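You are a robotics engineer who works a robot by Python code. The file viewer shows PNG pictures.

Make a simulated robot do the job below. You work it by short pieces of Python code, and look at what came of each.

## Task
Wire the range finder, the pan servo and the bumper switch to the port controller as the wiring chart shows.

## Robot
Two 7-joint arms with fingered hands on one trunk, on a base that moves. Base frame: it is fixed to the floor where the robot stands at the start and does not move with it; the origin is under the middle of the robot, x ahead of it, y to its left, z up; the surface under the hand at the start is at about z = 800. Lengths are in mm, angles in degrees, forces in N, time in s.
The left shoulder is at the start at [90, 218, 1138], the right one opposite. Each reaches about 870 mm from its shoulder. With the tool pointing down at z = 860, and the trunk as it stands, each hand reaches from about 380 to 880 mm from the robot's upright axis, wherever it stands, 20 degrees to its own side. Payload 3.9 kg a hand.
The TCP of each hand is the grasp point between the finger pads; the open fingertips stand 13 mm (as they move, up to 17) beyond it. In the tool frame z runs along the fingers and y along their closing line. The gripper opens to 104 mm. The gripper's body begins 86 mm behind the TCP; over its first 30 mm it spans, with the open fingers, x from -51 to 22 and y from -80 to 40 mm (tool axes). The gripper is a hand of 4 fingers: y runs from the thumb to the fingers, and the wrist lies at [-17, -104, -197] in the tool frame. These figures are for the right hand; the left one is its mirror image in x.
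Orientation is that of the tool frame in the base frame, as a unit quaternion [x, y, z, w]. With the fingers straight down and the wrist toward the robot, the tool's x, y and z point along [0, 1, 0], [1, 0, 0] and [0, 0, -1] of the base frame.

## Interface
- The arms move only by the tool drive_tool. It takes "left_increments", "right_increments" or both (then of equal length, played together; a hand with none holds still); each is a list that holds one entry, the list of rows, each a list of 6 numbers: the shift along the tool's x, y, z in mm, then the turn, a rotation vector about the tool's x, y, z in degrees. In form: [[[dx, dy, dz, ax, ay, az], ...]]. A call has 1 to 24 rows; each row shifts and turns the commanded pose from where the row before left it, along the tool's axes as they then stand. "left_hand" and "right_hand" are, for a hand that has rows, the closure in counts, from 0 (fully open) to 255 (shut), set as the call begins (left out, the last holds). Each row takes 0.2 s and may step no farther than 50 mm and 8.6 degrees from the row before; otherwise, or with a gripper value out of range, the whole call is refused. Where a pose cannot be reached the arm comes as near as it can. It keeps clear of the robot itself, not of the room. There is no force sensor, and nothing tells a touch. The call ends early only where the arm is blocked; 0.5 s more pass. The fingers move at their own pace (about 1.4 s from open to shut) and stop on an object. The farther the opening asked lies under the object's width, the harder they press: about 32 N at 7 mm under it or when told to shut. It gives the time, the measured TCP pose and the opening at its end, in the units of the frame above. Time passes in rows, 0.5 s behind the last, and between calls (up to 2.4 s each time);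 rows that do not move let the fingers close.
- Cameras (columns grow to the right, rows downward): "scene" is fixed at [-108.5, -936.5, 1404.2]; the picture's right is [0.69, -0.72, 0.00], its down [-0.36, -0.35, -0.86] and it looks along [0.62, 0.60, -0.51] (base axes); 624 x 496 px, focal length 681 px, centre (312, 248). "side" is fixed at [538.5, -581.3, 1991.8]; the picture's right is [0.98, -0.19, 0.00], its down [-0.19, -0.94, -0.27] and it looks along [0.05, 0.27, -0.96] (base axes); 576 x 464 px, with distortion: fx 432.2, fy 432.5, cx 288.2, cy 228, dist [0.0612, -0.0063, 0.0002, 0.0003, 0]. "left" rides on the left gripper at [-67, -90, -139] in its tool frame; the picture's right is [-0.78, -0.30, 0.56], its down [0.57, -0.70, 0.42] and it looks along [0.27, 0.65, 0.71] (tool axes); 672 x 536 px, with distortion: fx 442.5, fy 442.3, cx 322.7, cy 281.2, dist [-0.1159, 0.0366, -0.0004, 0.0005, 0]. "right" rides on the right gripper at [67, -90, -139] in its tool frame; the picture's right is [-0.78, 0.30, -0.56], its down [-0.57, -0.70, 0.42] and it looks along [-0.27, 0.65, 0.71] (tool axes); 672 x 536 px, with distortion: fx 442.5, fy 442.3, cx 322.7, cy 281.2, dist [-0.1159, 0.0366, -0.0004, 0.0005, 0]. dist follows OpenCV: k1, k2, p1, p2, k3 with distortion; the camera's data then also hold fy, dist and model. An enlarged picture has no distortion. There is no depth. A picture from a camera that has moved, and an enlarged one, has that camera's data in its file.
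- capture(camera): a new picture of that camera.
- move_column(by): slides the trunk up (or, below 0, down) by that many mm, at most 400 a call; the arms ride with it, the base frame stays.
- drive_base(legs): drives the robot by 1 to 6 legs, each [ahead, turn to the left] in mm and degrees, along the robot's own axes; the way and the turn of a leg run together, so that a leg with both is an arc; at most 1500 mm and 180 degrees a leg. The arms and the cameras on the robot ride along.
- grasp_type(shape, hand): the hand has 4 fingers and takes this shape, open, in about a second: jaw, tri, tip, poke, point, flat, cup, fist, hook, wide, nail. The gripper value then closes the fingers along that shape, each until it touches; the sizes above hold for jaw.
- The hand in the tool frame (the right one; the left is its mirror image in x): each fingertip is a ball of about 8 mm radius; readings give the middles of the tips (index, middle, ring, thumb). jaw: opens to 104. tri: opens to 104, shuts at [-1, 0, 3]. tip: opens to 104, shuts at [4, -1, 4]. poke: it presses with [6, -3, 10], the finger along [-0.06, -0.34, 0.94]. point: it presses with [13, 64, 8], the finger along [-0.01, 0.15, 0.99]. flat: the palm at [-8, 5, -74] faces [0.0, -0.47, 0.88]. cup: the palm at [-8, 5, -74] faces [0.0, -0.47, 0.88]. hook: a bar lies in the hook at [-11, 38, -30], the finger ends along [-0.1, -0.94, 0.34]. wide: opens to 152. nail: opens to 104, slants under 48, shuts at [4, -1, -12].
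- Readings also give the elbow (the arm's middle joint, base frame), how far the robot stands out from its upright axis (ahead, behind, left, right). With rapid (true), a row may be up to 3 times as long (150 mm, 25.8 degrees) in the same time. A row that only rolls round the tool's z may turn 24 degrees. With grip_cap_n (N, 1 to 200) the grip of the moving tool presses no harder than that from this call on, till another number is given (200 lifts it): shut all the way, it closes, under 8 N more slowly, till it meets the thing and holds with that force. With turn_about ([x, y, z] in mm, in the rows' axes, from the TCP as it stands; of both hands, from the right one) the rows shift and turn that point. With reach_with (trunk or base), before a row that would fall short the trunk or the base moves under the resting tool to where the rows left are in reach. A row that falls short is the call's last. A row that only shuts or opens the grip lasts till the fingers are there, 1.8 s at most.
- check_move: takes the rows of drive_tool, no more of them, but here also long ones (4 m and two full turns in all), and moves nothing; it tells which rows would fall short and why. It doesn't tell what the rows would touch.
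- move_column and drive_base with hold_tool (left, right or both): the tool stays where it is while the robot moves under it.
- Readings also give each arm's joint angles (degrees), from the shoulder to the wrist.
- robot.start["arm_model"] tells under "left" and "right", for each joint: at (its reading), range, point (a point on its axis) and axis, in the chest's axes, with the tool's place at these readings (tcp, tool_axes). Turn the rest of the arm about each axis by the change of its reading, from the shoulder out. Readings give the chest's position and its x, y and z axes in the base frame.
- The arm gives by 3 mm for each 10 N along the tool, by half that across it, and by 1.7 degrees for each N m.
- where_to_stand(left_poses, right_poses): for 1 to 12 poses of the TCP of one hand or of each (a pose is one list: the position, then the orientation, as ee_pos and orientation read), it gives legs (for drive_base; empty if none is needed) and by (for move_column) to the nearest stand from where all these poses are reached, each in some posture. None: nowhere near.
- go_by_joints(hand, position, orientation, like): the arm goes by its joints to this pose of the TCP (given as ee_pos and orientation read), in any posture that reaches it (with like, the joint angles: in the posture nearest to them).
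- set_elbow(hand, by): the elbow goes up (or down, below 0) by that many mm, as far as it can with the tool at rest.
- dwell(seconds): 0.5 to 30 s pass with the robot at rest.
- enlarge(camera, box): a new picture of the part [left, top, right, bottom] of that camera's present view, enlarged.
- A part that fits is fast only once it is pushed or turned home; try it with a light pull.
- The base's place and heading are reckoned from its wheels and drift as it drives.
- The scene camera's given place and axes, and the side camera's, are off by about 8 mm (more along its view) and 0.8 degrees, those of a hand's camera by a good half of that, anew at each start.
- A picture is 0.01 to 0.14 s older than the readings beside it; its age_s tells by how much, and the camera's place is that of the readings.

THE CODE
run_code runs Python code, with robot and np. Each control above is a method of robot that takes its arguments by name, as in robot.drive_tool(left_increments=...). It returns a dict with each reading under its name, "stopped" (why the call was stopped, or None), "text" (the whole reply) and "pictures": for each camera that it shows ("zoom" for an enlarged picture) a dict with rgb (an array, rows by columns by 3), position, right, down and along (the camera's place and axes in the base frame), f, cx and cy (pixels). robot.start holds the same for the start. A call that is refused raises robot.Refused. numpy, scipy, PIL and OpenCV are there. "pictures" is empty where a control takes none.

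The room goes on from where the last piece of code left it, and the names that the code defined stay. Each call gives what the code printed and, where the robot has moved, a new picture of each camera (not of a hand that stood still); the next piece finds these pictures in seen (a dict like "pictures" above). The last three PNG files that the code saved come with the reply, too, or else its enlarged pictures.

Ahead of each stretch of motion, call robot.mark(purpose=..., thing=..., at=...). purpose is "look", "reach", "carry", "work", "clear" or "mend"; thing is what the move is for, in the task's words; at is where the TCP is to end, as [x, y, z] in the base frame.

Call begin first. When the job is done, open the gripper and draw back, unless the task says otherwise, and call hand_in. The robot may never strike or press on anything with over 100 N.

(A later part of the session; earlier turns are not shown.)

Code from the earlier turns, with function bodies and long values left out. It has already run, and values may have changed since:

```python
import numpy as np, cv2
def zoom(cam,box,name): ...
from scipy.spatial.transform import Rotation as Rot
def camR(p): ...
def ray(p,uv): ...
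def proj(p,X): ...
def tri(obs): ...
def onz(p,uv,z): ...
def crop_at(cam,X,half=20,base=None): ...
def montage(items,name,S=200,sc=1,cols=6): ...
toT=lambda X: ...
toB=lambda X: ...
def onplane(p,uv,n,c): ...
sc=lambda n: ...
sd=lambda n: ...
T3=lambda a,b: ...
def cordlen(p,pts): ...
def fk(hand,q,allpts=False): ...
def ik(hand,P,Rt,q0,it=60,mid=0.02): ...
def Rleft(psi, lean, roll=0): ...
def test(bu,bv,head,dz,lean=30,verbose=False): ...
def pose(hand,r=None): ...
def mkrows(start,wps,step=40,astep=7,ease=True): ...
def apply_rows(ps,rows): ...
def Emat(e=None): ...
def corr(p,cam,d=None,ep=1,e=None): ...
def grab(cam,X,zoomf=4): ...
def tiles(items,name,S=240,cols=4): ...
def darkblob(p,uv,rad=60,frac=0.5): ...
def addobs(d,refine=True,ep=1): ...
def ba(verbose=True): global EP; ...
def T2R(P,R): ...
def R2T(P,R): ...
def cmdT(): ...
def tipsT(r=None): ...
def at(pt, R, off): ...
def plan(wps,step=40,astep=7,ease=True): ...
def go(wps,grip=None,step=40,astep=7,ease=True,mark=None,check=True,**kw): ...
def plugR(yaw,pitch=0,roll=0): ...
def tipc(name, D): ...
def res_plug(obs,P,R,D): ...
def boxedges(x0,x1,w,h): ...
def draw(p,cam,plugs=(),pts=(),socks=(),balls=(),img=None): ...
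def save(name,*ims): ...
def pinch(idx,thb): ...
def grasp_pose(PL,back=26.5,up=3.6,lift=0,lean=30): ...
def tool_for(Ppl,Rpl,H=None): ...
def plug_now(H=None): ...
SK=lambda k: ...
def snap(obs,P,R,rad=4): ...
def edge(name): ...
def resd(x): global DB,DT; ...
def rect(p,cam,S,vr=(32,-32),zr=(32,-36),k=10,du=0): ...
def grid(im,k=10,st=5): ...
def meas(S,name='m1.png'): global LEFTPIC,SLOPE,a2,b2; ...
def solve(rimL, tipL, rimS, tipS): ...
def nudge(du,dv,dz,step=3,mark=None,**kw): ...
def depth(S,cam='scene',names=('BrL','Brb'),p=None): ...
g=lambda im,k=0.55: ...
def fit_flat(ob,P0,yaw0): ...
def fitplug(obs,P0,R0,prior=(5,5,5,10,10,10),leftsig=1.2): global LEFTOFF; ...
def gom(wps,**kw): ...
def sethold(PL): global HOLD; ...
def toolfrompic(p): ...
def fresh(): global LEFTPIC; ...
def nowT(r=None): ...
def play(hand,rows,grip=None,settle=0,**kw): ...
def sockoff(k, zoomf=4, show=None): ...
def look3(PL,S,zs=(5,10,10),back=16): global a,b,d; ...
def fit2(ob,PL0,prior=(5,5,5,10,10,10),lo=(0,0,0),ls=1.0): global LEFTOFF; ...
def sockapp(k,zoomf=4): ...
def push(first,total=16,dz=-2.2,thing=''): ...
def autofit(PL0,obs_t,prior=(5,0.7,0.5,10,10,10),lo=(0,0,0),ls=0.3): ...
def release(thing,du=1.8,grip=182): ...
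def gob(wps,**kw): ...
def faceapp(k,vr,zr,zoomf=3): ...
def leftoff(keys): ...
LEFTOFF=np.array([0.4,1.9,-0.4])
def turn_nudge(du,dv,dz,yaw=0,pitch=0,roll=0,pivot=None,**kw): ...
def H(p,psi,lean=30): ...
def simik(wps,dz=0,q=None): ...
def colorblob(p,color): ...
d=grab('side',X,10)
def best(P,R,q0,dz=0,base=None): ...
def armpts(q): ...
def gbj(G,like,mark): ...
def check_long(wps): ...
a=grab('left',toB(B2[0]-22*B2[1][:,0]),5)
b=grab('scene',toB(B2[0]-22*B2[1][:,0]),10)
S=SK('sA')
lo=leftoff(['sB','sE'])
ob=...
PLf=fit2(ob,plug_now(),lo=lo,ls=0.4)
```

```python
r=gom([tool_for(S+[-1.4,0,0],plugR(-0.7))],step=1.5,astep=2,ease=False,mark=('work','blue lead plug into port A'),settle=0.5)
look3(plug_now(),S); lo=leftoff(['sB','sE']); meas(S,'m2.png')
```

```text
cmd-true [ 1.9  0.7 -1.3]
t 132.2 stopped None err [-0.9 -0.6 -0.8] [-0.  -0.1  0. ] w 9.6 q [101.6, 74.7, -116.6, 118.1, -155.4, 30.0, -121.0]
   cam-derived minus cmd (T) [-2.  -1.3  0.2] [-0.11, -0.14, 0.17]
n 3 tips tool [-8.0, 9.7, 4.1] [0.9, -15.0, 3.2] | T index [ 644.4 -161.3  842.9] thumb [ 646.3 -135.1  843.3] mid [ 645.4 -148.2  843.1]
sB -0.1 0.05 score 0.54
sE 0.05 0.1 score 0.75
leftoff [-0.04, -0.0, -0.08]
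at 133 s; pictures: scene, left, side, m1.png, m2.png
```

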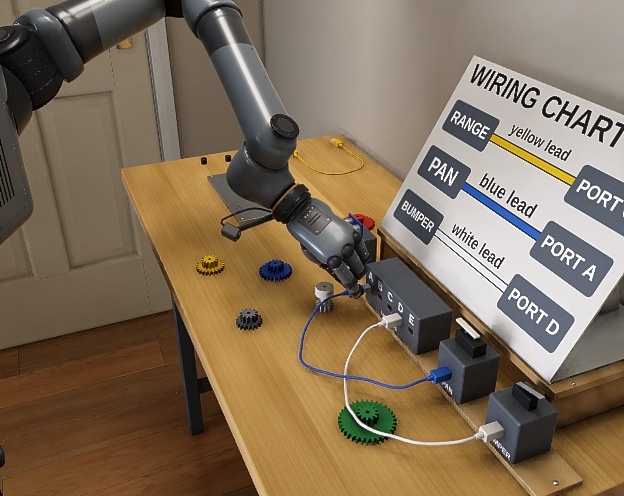

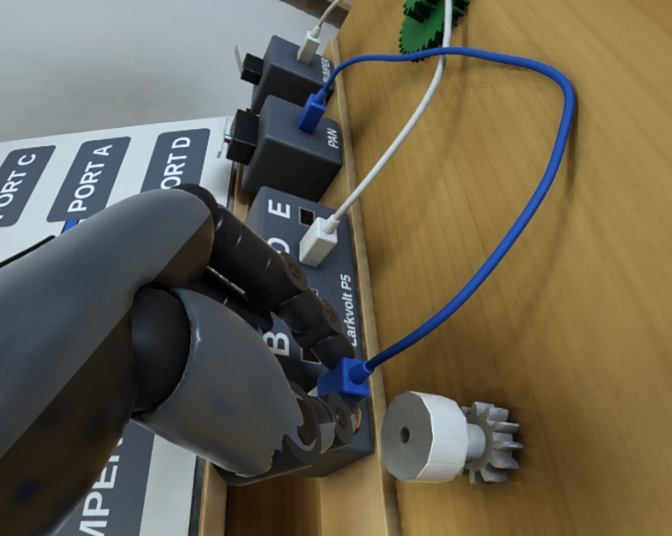

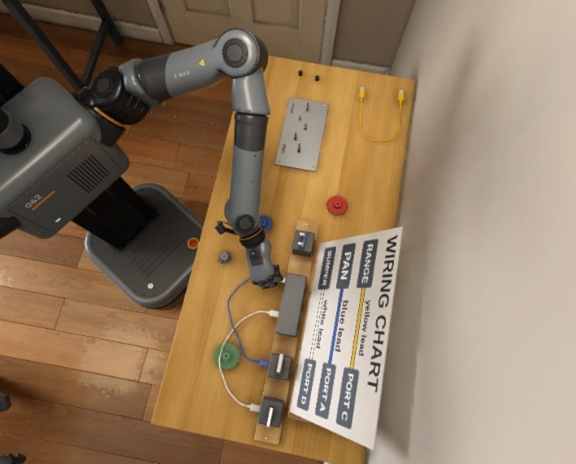

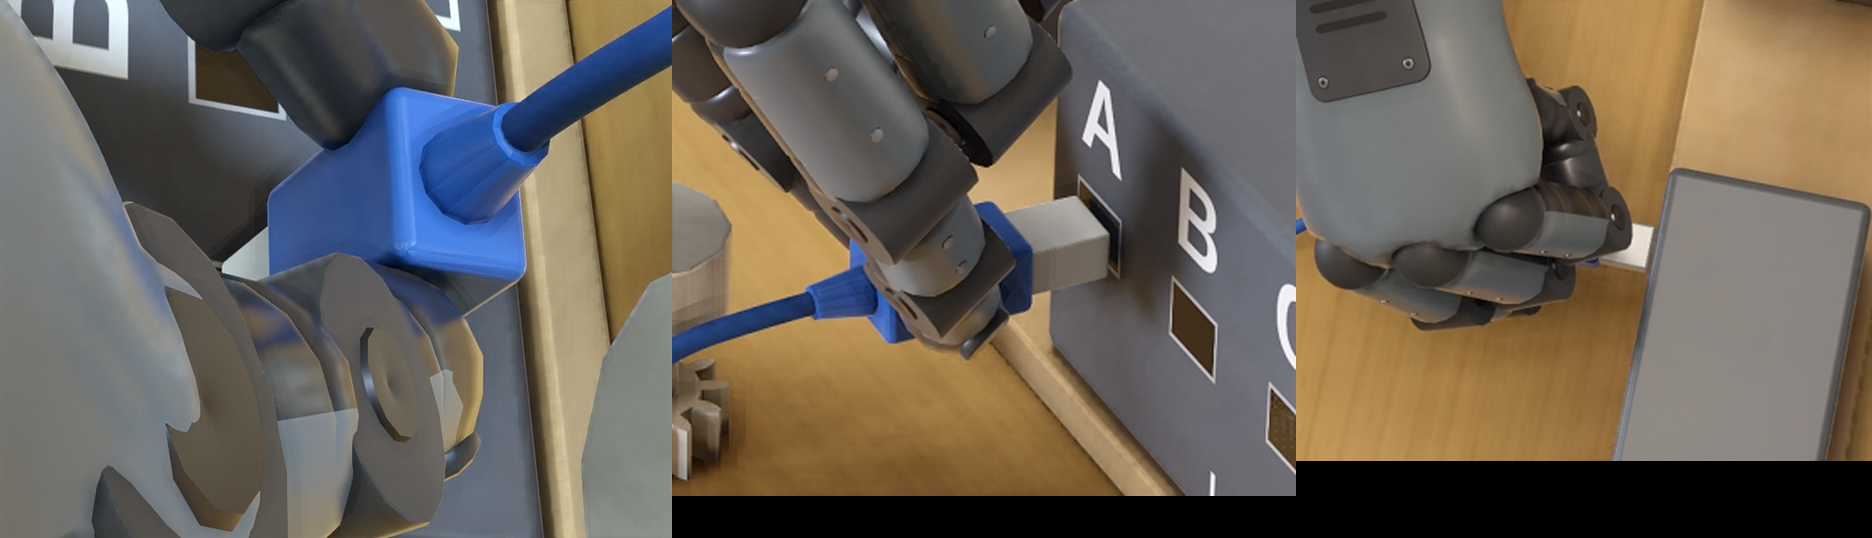

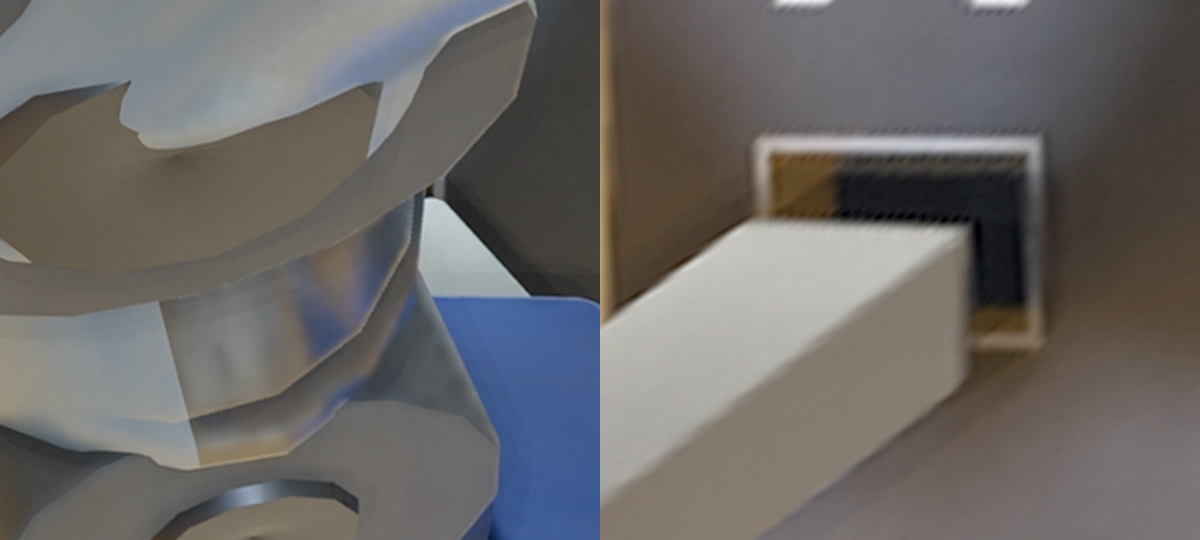

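```python
x=solve((445,135),(442,200),(1044,136),(970,227))
ob=[('left',a,{'BtR':[(283,181),(313,157),(380,101)],'Bft':[(268,210),(269,262)],'BrR':[(415,90),(480,102)],'Brb':[(522,212),(525,262)],'BbL':[(513,286),(475,310)],'TtR':[(260,235),(230,261)]}),
('scene',b,{'TtL':[(348,209),(395,197)],'Tft':[(412,204),(430,226)],'TfR':[(436,243),(435,268)],'TbR':[(422,280),(375,290)],'Brb':[(207,328)],'BbR':[(228,341),(345,312)],'BtL':[(312,203)],'BrL':[(178,255)]}),
('side',d,{'TtL':[(340,224),(352,226)],'TbR':[(315,267),(342,272)],'Tft':[(355,240)]})]
PLf=fit2(ob,plug_now(),lo=lo,ls=0.4)
```

```text
gap,dv,dz [1.55, -0.55, -1.21] res [0.]
P [674.8, -149.13, 838.78] yaw,pitchup,roll -0.9 -0.3 -0.2 leftoff [0.17, -0.17, 0.33] sd [0.15, 0.2, 0.19, 0.97, 0.32, 0.3] res [('le:BtR', -1.7), ('sc:Brb', -1.7)]
P [674.78, -149.11, 838.82] yaw,pitchup,roll -1.0 0.2 -0.0 leftoff [0.06, 0.06, 0.18] sd [0.14, 0.2, 0.18, 0.86, 0.31, 0.29] res [('le:BtR', -2.0), ('le:BbL', -1.6)]
rel. socket [-1.5 -0.6 -0.8]
at 133 s; pictures: fit.png
```

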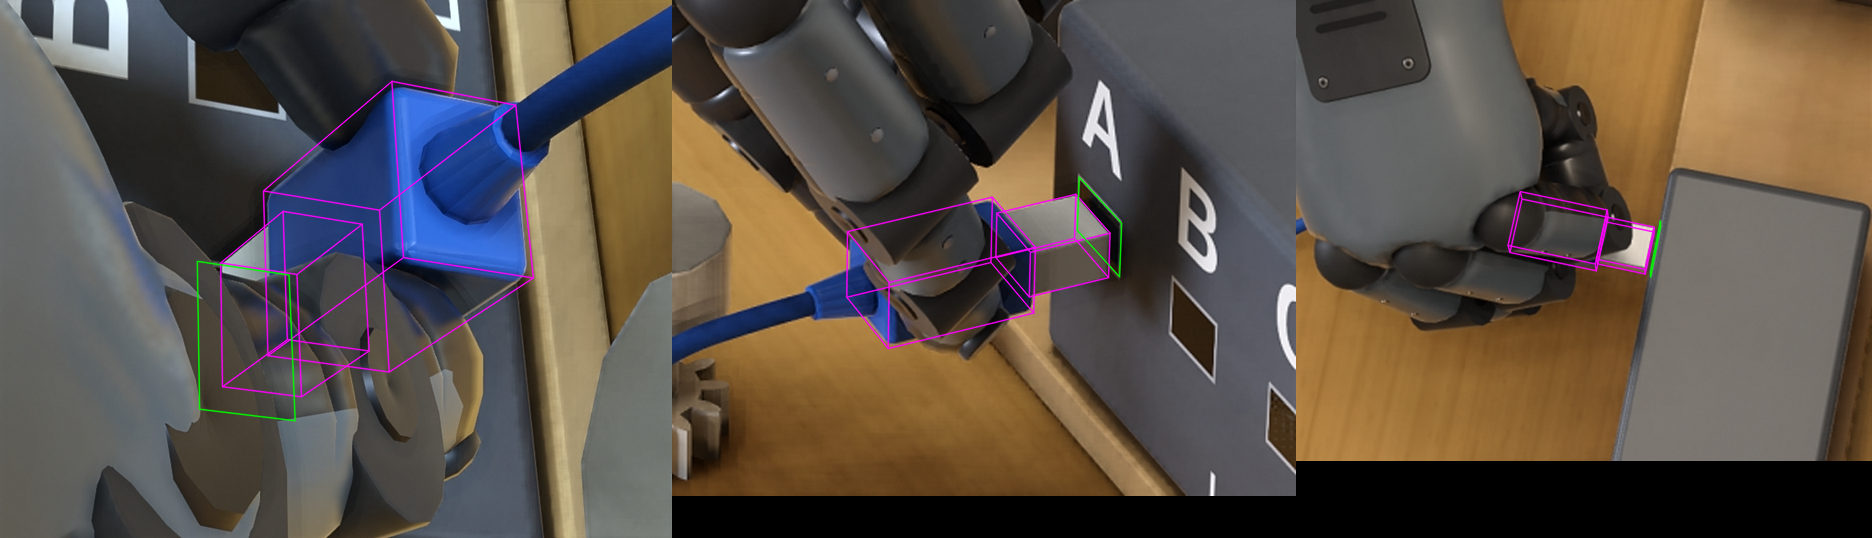

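```python
P,R=cmdT()
go([(P+[0.8,0.55,0.85],R),(P+[2.5,0.55,0.85],R),(P+[7,0.55,0.85],R)],step=1.5,ease=False,check=False,mark=('work','blue lead plug into port A'))
look3((S+[5,0,0],plugR(0)),S); meas(S,'m2.png')
```

```text
t 134.1 stopped None err [-1.6 -0.1  0.7] [-0.1 -0.2  0. ] w 9.7 q [99.6, 75.8, -114.3, 116.8, -153.1, 28.8, -124.8]
   cam-derived minus cmd (T) [-2.6 -0.9  1. ] [-0.13, -0.06, 0.06]
n 5 tips tool [-8.6, 9.5, 4.6] [2.1, -13.5, 2.8] | T index [ 650.5 -160.4  843.7] thumb [ 653.9 -135.3  846.1] mid [ 652.2 -147.9  844.9]
at 134 s; pictures: scene, left, side, m1.png, m2.png
```

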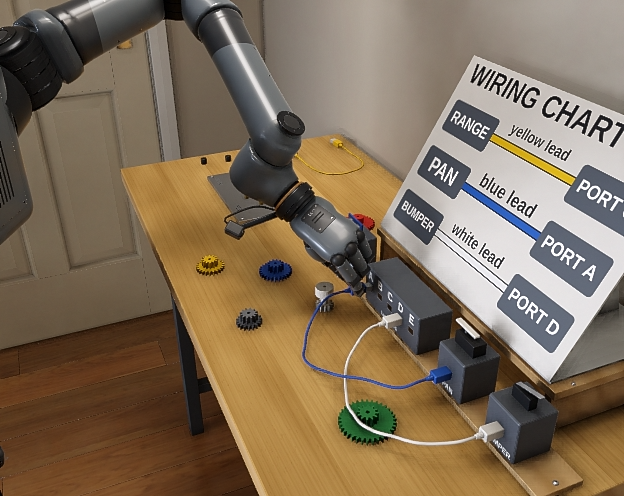

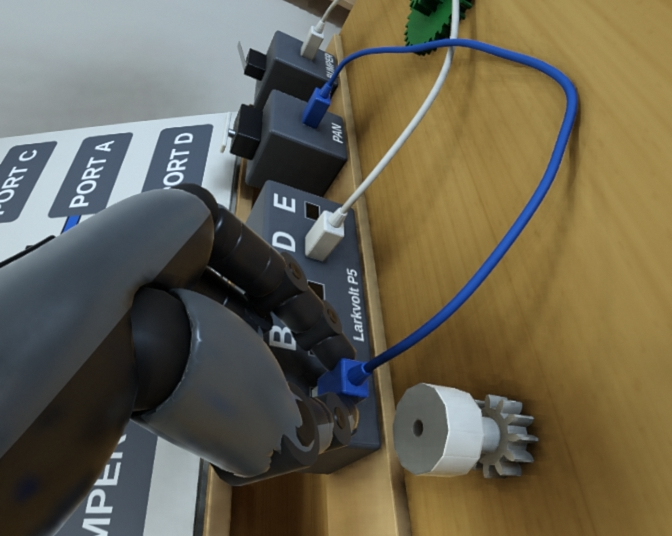

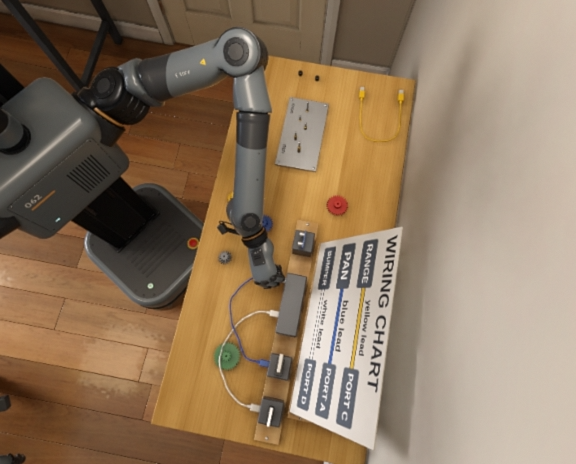

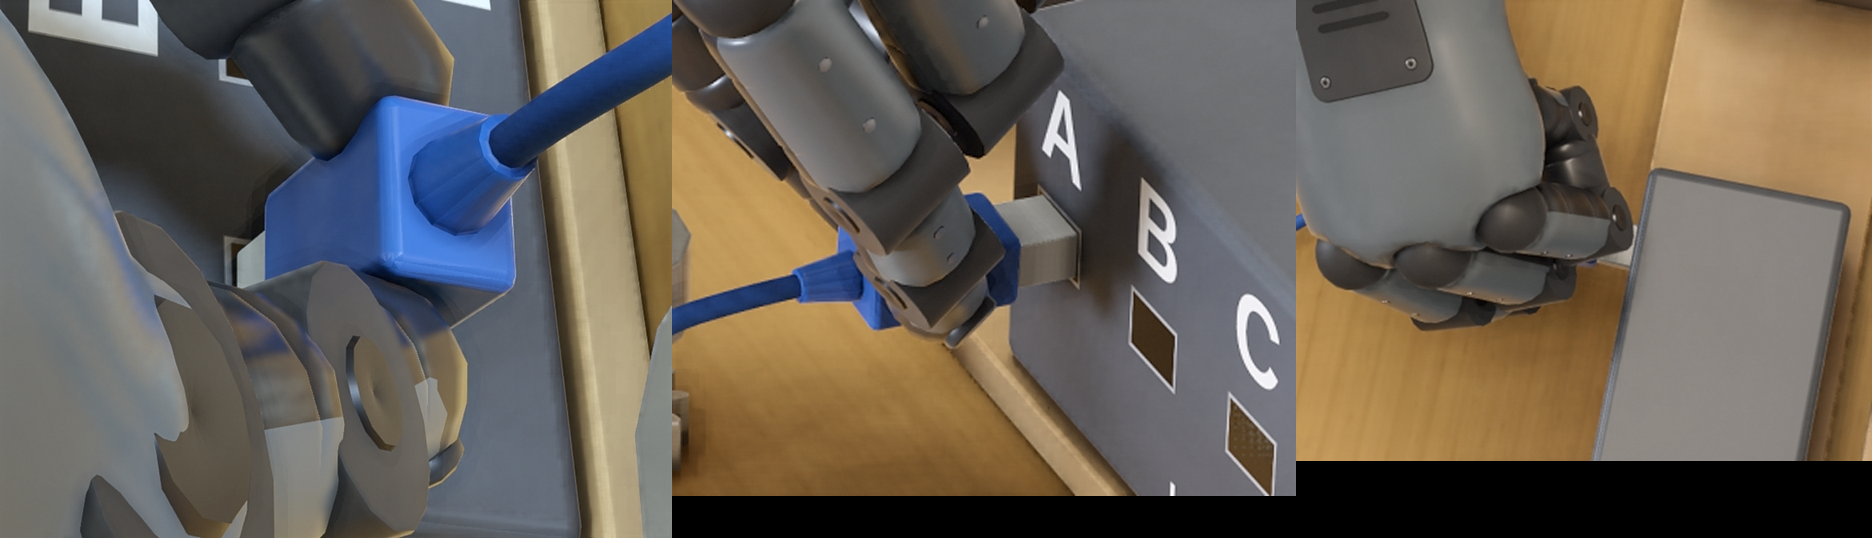

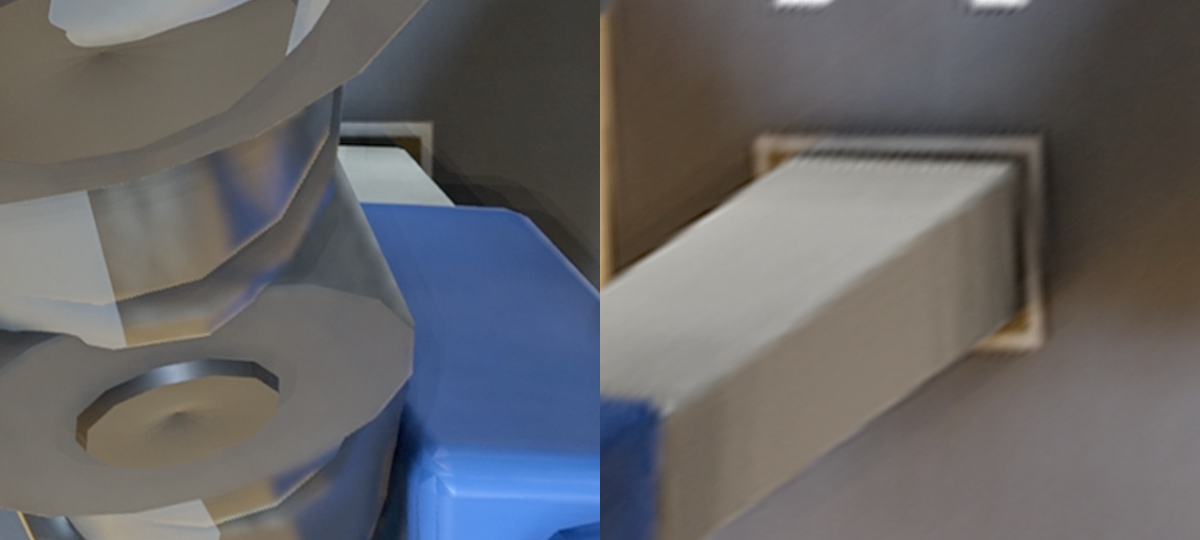

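```python
print('cmd',cmdT()[0],'now',nowT()[0],'LEFTOFF',LEFTOFF,'S',S, 'plug',plug_now()[0]-S)
PLn=plug_now(); print(np.degrees(Rot.from_matrix(PLn[1]).as_euler('ZYX')))
look3((S+[4.5,0,0],plugR(0)),S)
sc=robot.capture(camera='scene')['pictures']['scene']; sd=robot.capture(camera='side')['pictures']['side']
save('ov.png',sc['rgb'],sd['rgb'])
depth(S)
```

```text
cmd [ 656.1 -147.8  849. ] now [ 653.5 -148.7  850. ] LEFTOFF [0.  0.1 0.1] S [ 676.2 -148.5  839.7] plug [4.9 0.3 0.6]
[-0.8 -0.1 -0.1]
depth by ('BrL', 'Brb') [3.1, 4.0]
at 134 s; pictures: m1.png, ov.png
```

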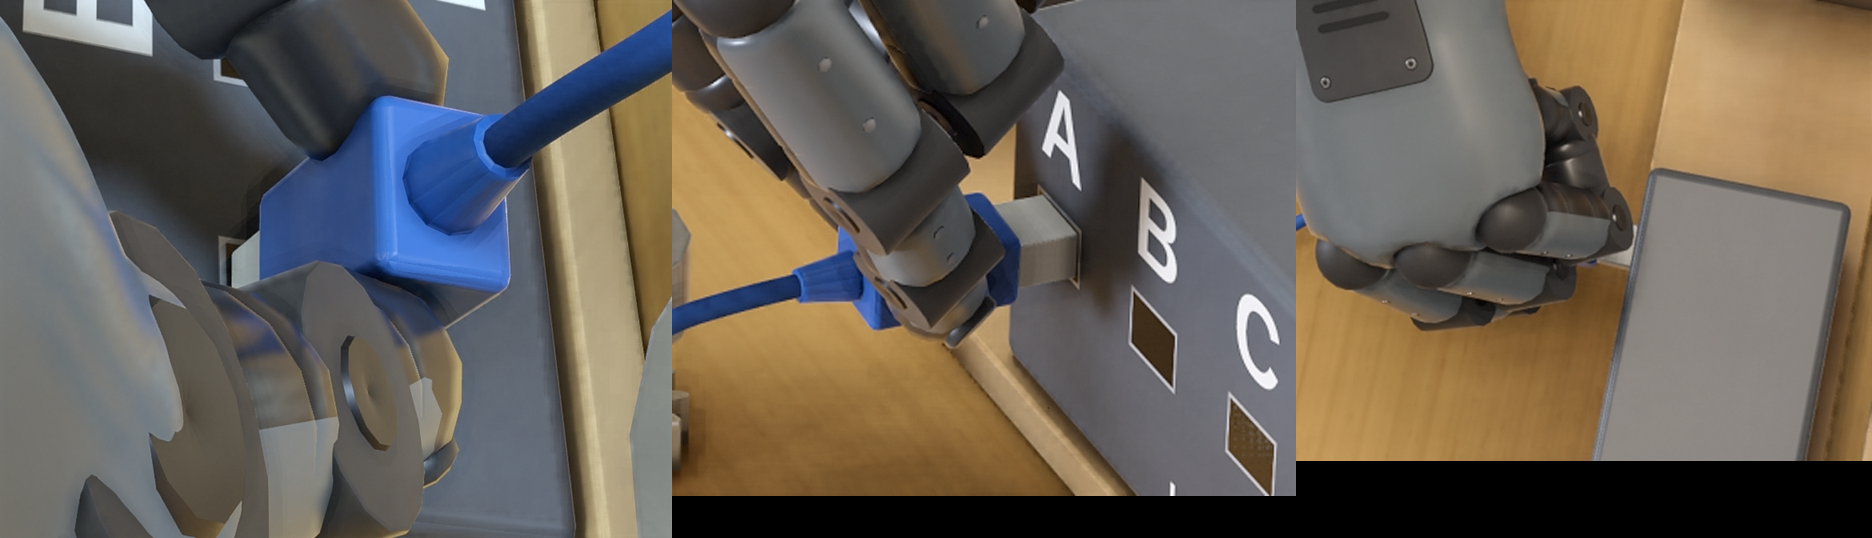

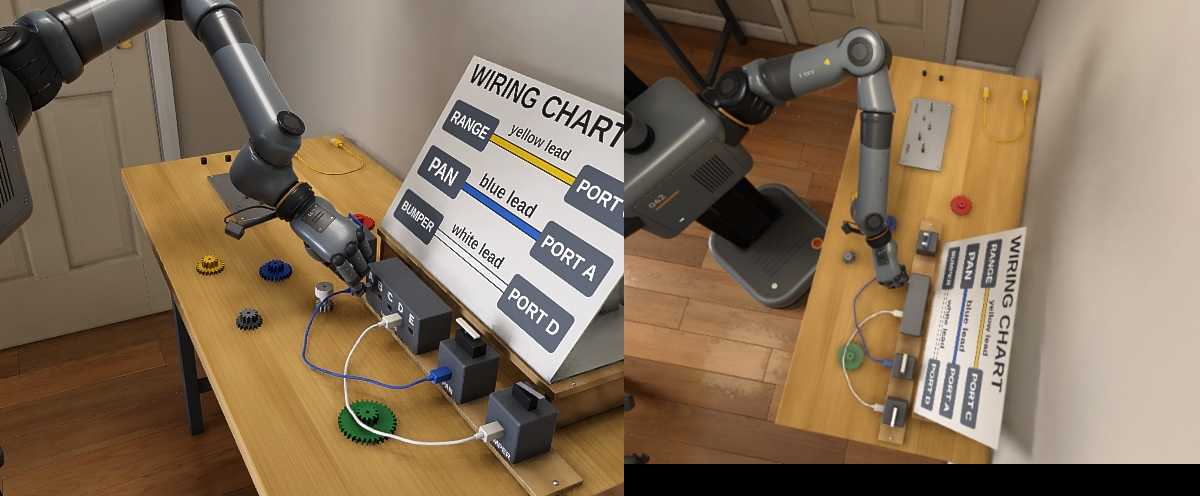

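```python
r=nudge(14,0.2,-1.1,step=3,mark=('work','blue lead plug into port A'),grip=255,grip_cap_n=25,settle=0.5)
print('cmd',cmdT()[0],'now',nowT()[0])
look3((S+[9,0,0],plugR(0)),S); depth(S)
```

```text
t 135.6 stopped None err [-9.2  3.4  1.3] [-0.1  0.4 -0.1] w 8.1 q [99.8, 75.3, -115.0, 114.7, -152.0, 26.7, -125.5]
   cam-derived minus cmd (T) [-10.9  -1.7   1.2] [-0.23, 0.38, 0.01]
n 5 tips tool [-7.4, 7.9, 3.1] [1.6, -14.8, 1.8] | T index [ 656.1 -159.1  844.5] thumb [ 658.4 -134.7  845.6] mid [ 657.2 -146.9  845. ]
plug by reading [10.5 -0.3 -0.5]
cmd [ 670.1 -147.6  847.9] now [ 659.2 -149.3  849.1]
depth by ('BrL', 'Brb') [12.6, 9.7]
at 136 s; pictures: scene, left, side, m1.png
```

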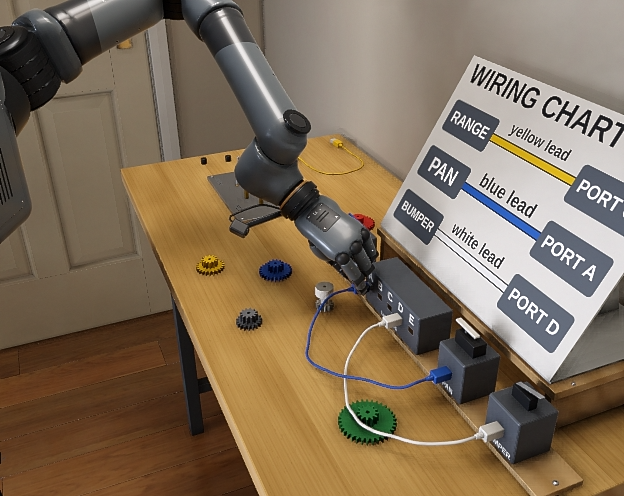

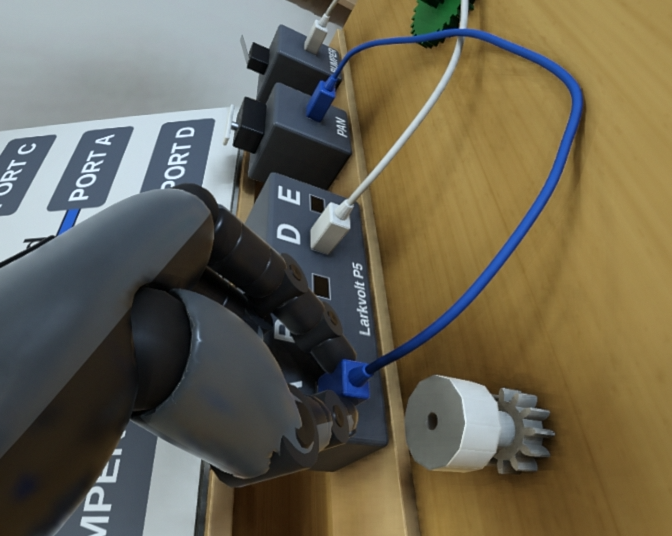

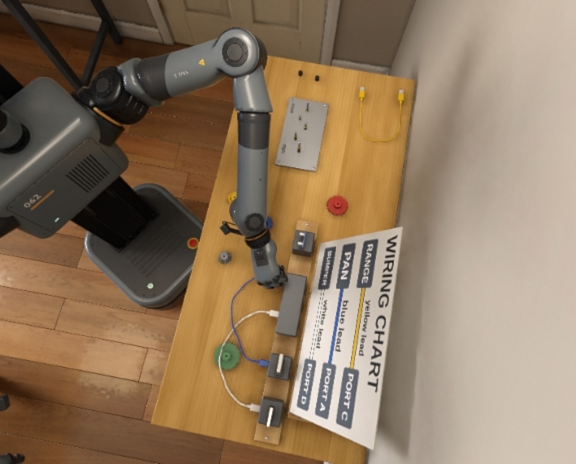

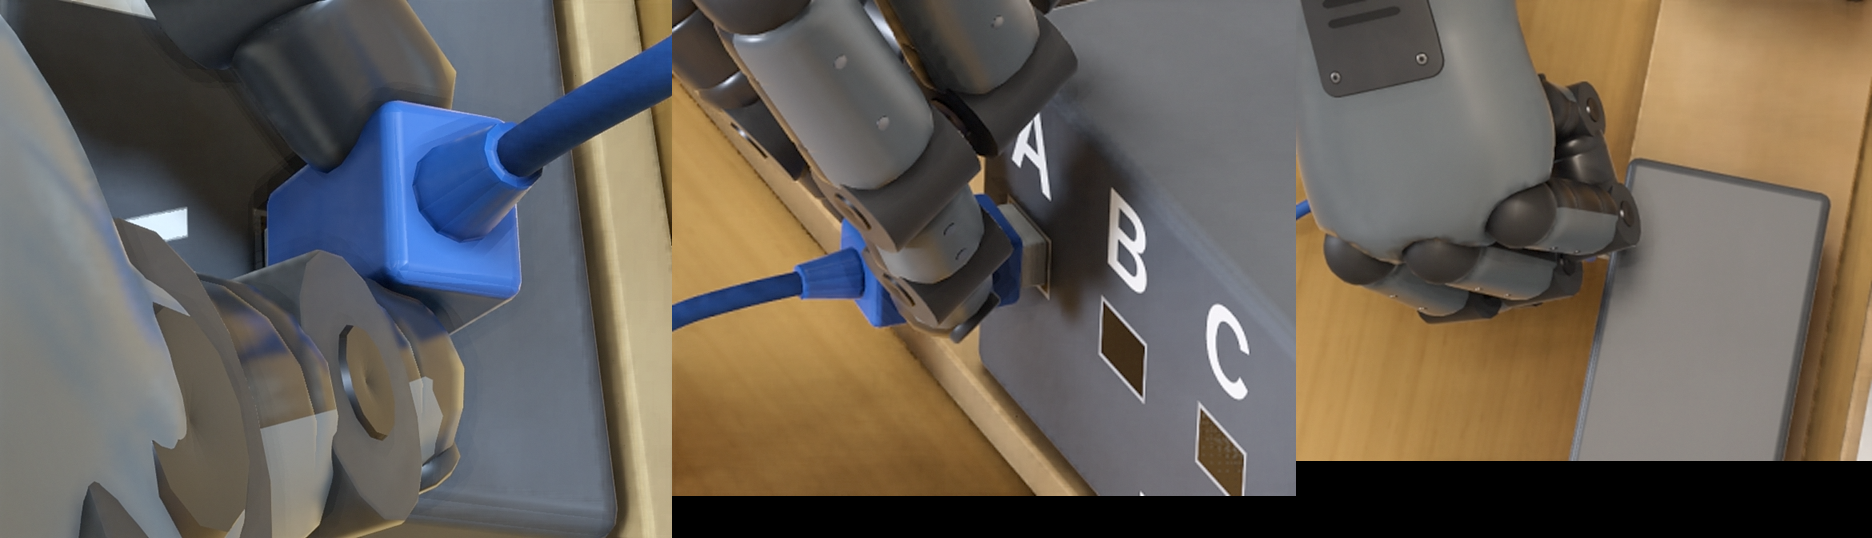

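```python
lo=leftoff(['sC','sE',('sP',(14,-10),(-18,-28))])
bb=grab('scene',toB(S+[-12,0,0]),14)
save('m1.png',cv2.resize(g(a['rgb'],0.7),None,fx=1.5,fy=1.5),cv2.resize(g(bb['rgb'],0.7),None,fx=1.5,fy=1.5))
```

```text
sC -0.45 -0.55 score 0.93
sE -0.3 -0.5 score 0.77
('sP', (14, -10), (-18, -28)) 0.4 -0.4 score 0.98
leftoff [-0.83, 1.16, 0.96]
at 136 s; pictures: m1.png
```

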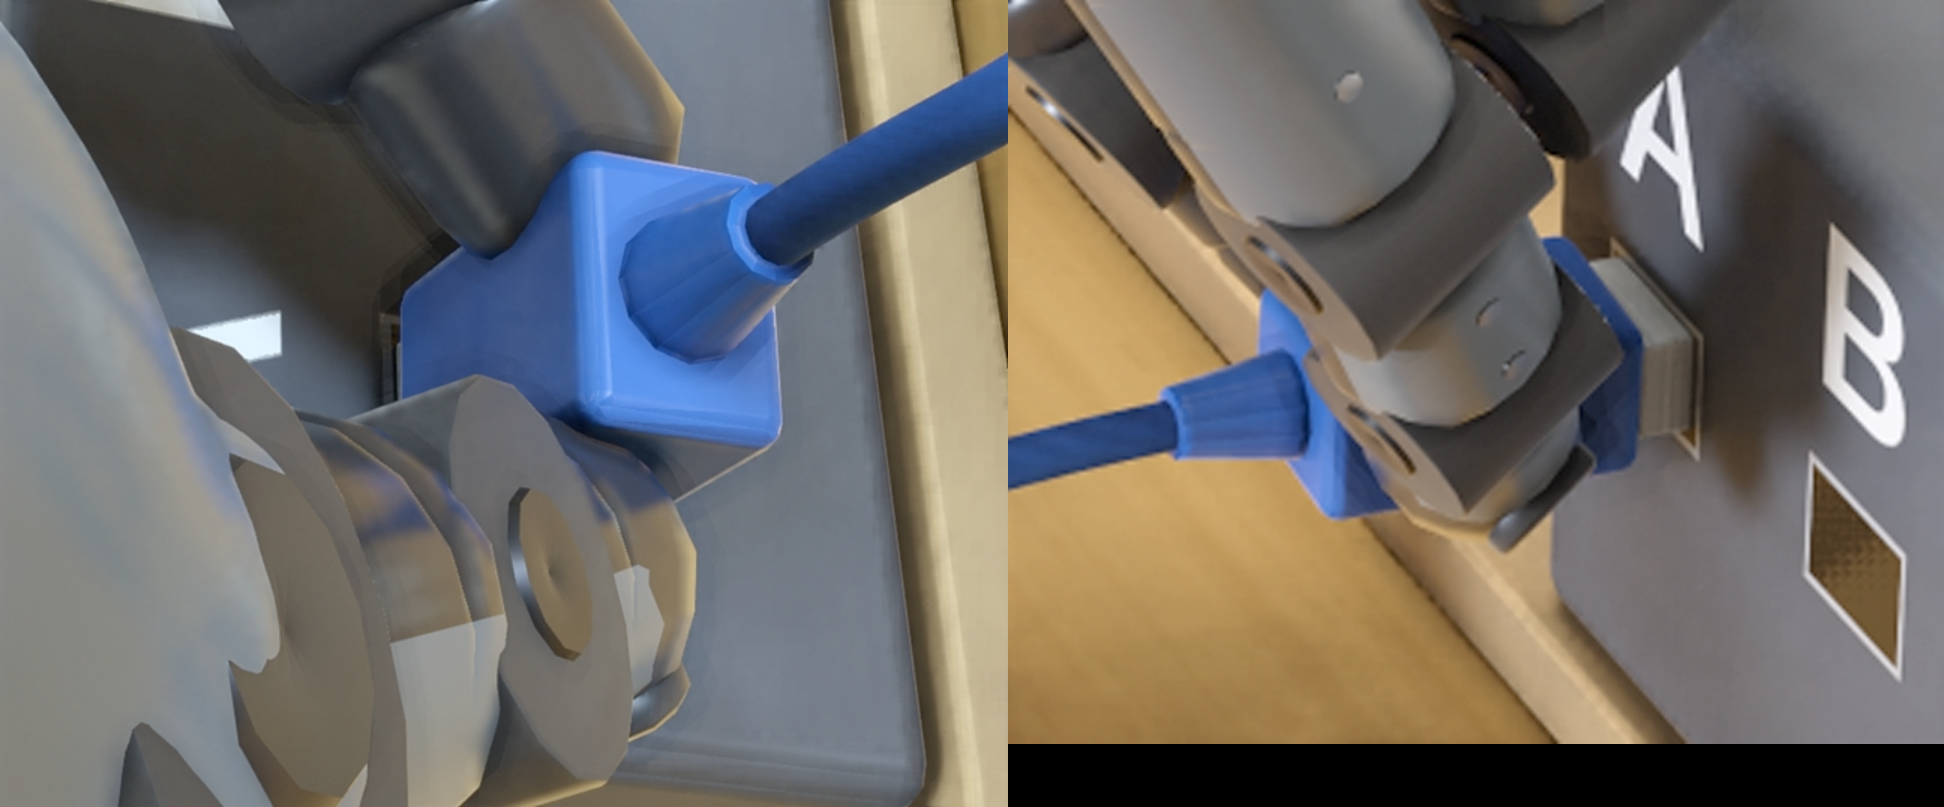

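```python
L=lambda *ps:[(x/1.5,y/1.5) for x,y in ps]
Sx=lambda *ps:[((x-1008)/1.5,y/1.5) for x,y in ps]
ob=[('left',a,{'BtR':L((425,274),(450,255),(555,183)),'Bft':L((402,320),(402,380)),'BrR':L((620,155),(720,173)),'Brb':L((777,330),(780,410)),'BbL':L((750,457),(695,488))}),
    ('scene',bb,{'BrL':Sx((1261,310),(1260,345)),'Brb':Sx((1295,473),(1318,505)),'BbR':Sx((1355,517),(1385,512),(1612,471)),'BfR':Sx((1642,370),(1638,440)),'Bft':Sx((1590,268),(1620,308)),'TbR':Sx((1655,435),(1675,432))})]
PL=fit2(ob,(S+[9,0,0],plugR(0)),prior=(5,.5,.4,3,10,10),lo=lo,ls=0.5)
```

```text
P [685.69, -148.69, 839.53] yaw,pitchup,roll -4.4 -1.6 -0.2 leftoff [0.03, 0.11, 0.04] sd [0.18, 0.32, 0.25, 0.98, 0.44, 0.45] res [('le:BtR', -3.2)]
P [685.62, -148.61, 839.67] yaw,pitchup,roll -4.2 -1.5 -0.9 leftoff [0.06, 0.05, 0.0] sd [0.17, 0.32, 0.25, 0.95, 0.47, 0.48] res [('le:BtR', -2.6), ('le:Bft', 1.9)]
rel. socket [ 9.4 -0.1  0. ]
at 136 s; pictures: fit.png
```

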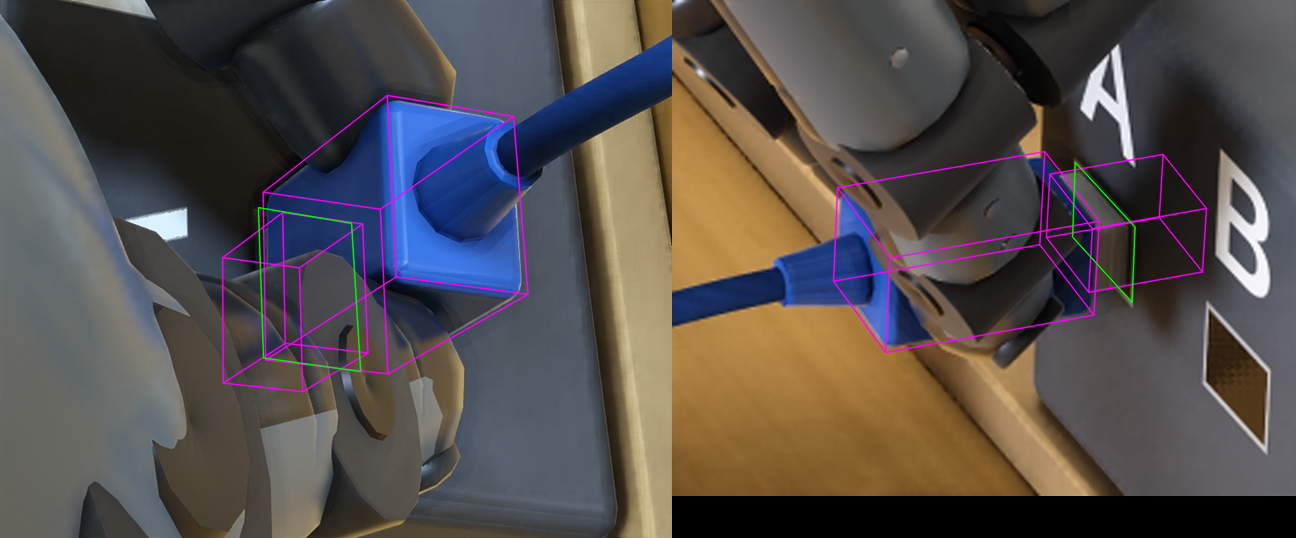

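```python
r=turn_nudge(1.5,-2.2,-0.6,yaw=2,step=1.2,astep=1.0,mark=('work','blue lead plug into port A'),settle=0.5)
print('cmd',cmdT()[0],'now',nowT()[0])
look3((S+[12,0,0],plugR(0)),S); depth(S)
```

```text
t 137.1 stopped None err [-8.   3.8  1.5] [0.2 0.1 0.1] w 8.1 q [99.4, 74.4, -114.3, 114.3, -151.5, 29.1, -124.6]
   cam-derived minus cmd (T) [-8.7 -0.5  2.4] [-0.06, 0.31, 0.08]
n 3 tips tool [-7.4, 7.9, 3.1] [2.9, -14.1, 1.8] | T index [ 660.1 -160.2  845. ] thumb [ 662.8 -136.1  846.9] mid [ 661.5 -148.1  845.9]
cmd [ 671.6 -149.8  847.3] now [ 662.9 -150.3  849.7]
depth by ('BrL', 'Brb') [12.7, 12.9]
at 138 s; pictures: scene, side, m1.png
```

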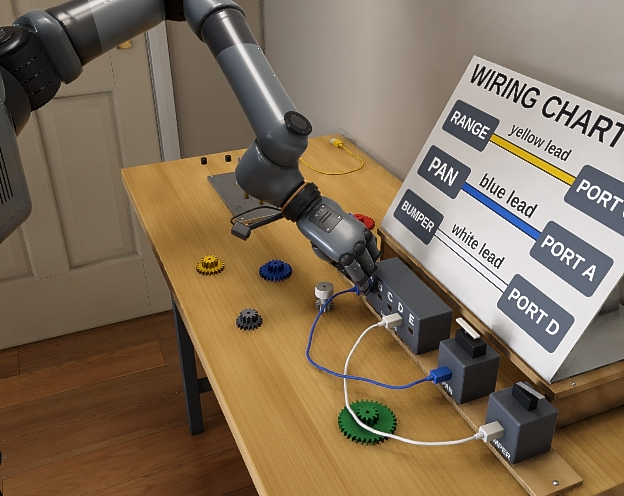

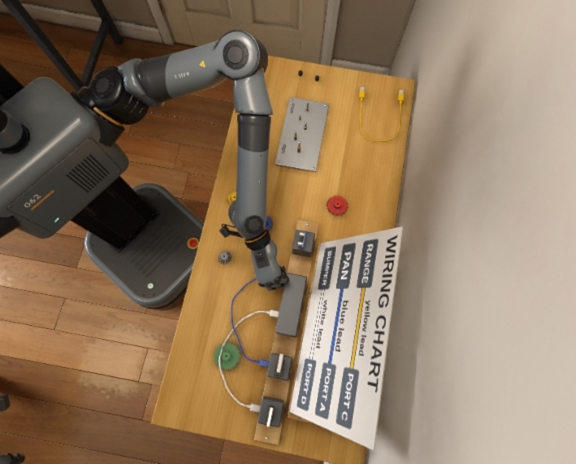

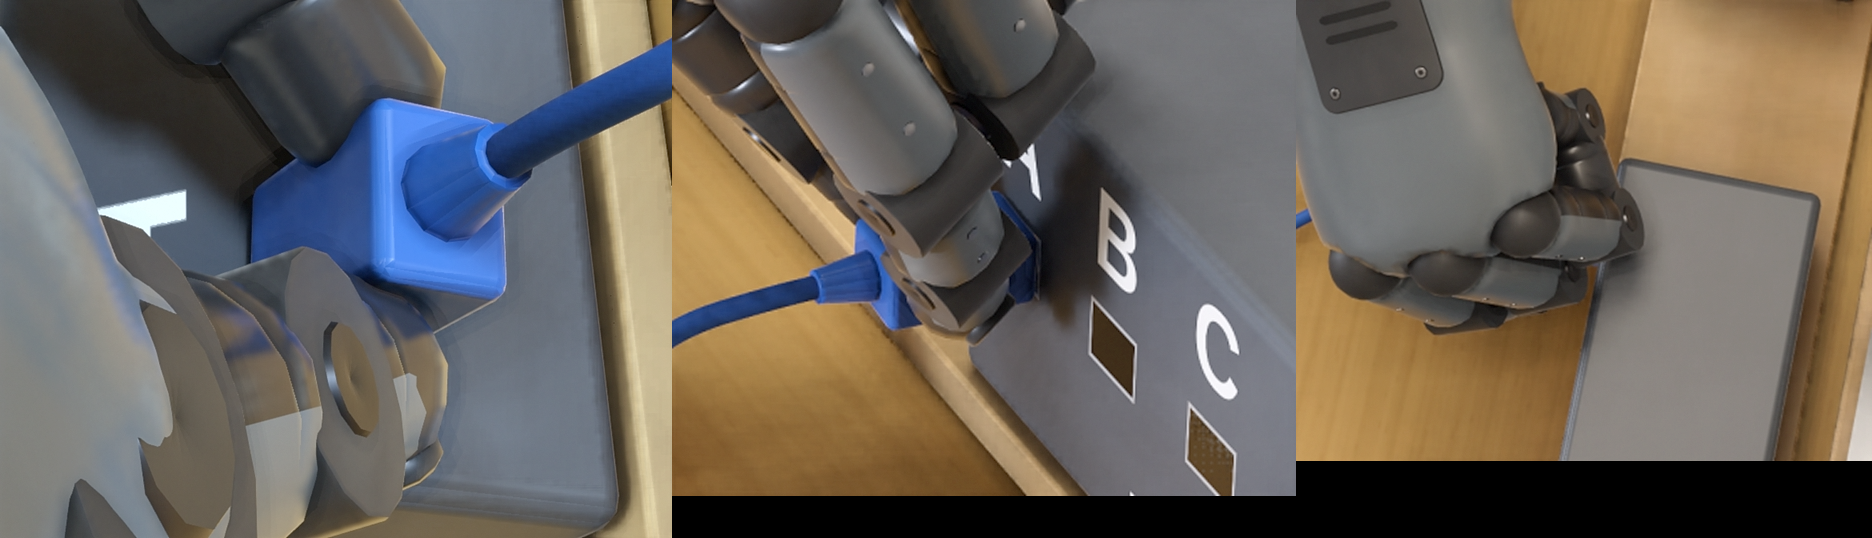

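```python
ims=[g(grab('scene',toB(SK(k)+[-8,0,0]),16)['rgb'],0.6) for k in('sA','sD','sP')]
save('m1.png',*ims)
for k in('sA','sD','sP','sU'): depth(SK(k))
```

```text
depth by ('BrL', 'Brb') [12.7, 12.9]
depth by ('BrL', 'Brb') [12.8, 12.5]
depth by ('BrL', 'Brb') [13.1, 12.9]
depth by ('BrL', 'Brb') [13.3, 13.0]
at 138 s; pictures: m1.png
```

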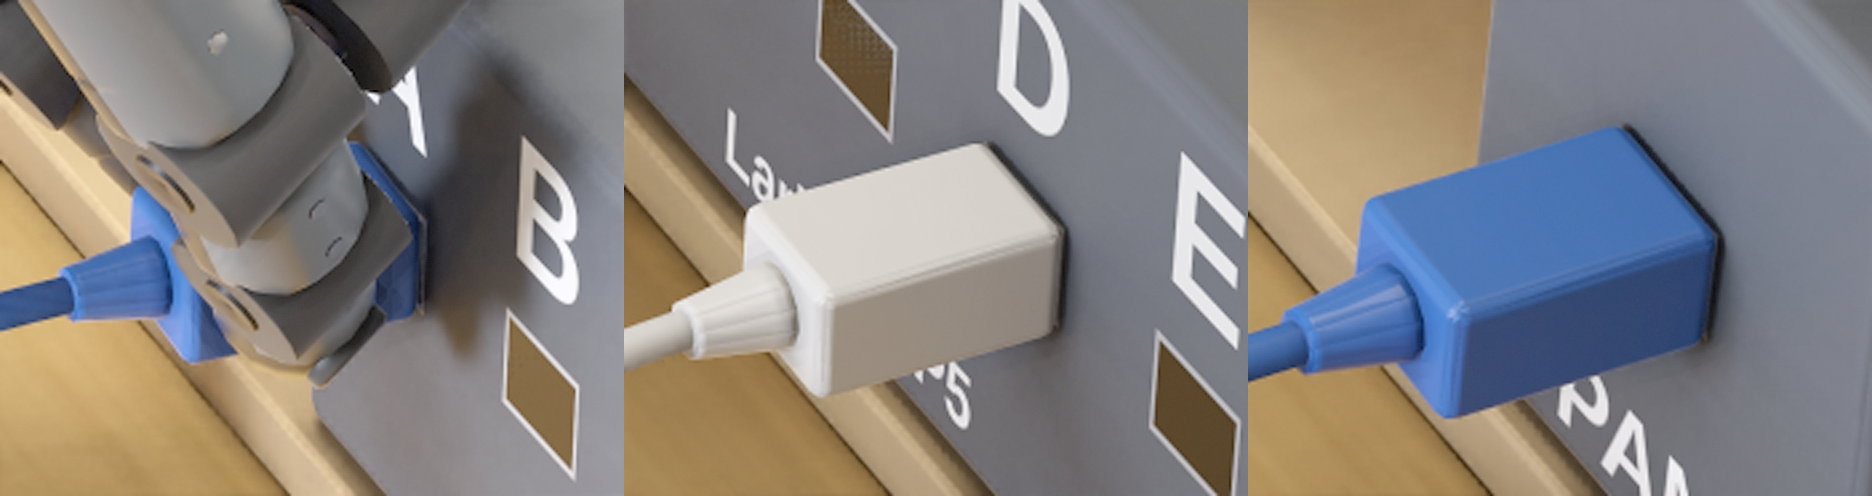

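```python
lo=leftoff(['sC','sE',('sP',(14,-10),(-18,-28))])
bb=grab('scene',toB(S+[-8,0,0]),16)
ob=[('left',a,{'BtR':[(268,178),(288,165),(355,118)],'Bft':[(252,210),(252,245)],'BrR':[(400,101),(465,116)],'Brb':[(503,220),(505,270)],'BbL':[(485,302),(450,322)]}),
    ('scene',bb,{'BrL':[(133,210),(132,235)],'Brb':[(163,328),(180,350)],'BbR':[(205,361),(225,356),(398,319)],'BfR':[(420,240),(418,295)],'Bft':[(372,160),(400,195)]})]
PL=fit2(ob,(S+[12.5,0,0],plugR(0)),prior=(5,.5,.4,3,10,10),lo=lo,ls=0.5)
```

```text
sC -0.35 0.95 score 0.96
sE -0.1 1.05 score 0.78
('sP', (14, -10), (-18, -28)) 0.7 1.4 score 0.98
leftoff [-1.1, 1.26, -0.48]
P [689.53, -148.5, 839.56] yaw,pitchup,roll -2.4 -0.4 0.8 leftoff [-0.08, 0.15, 0.22] sd [0.19, 0.34, 0.28, 1.03, 0.48, 0.51] res []
P [689.47, -148.5, 839.68] yaw,pitchup,roll -2.5 -0.0 0.8 leftoff [0.04, 0.19, 0.12] sd [0.18, 0.33, 0.27, 0.98, 0.48, 0.48] res [('le:BtR', -2.8)]
rel. socket [13.2  0.   0. ]
at 138 s; pictures: fit.png
```

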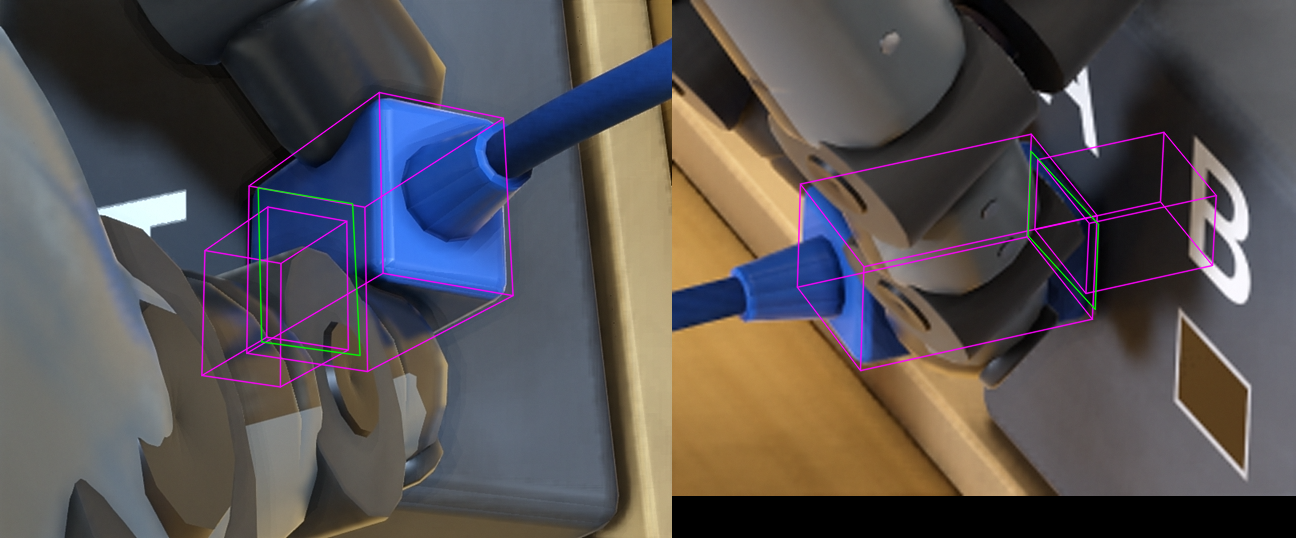

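```python
r=turn_nudge(0.3,-1.4,0.2,yaw=1,step=1.5,astep=1.0,mark=('work','blue lead plug into port A'),settle=0.5)
print('cmd',cmdT()[0],'now',nowT()[0])
ims=[g(grab('scene',toB(SK(k)+[-8,0,0]),16)['rgb'],0.6) for k in('sA',)]
a=grab('left',toB(S+[-4,0,0]),5)
save('m1.png',*ims,g(a['rgb'],0.7)); depth(S)
```

```text
t 138.2 stopped None err [-7.3  2.9  1.7] [-0.1  0.4 -0.1] w 8.0 q [99.0, 74.1, -113.7, 114.2, -151.6, 30.2, -123.8]
   cam-derived minus cmd (T) [-9.3 -0.4  0.7] [-0.12, 0.3, 0.04]
n 1 tips tool [-7.4, 7.9, 3.1] [1.2, -15.1, 2.1] | T index [ 660.1 -161.5  843.5] thumb [ 660.8 -136.9  844.2] mid [ 660.5 -149.2  843.8]
cmd [ 672.  -151.2  847.5] now [ 662.7 -151.6  848.2]
depth by ('BrL', 'Brb') [13.3, 13.3]
at 139 s; pictures: scene, side, m1.png
```

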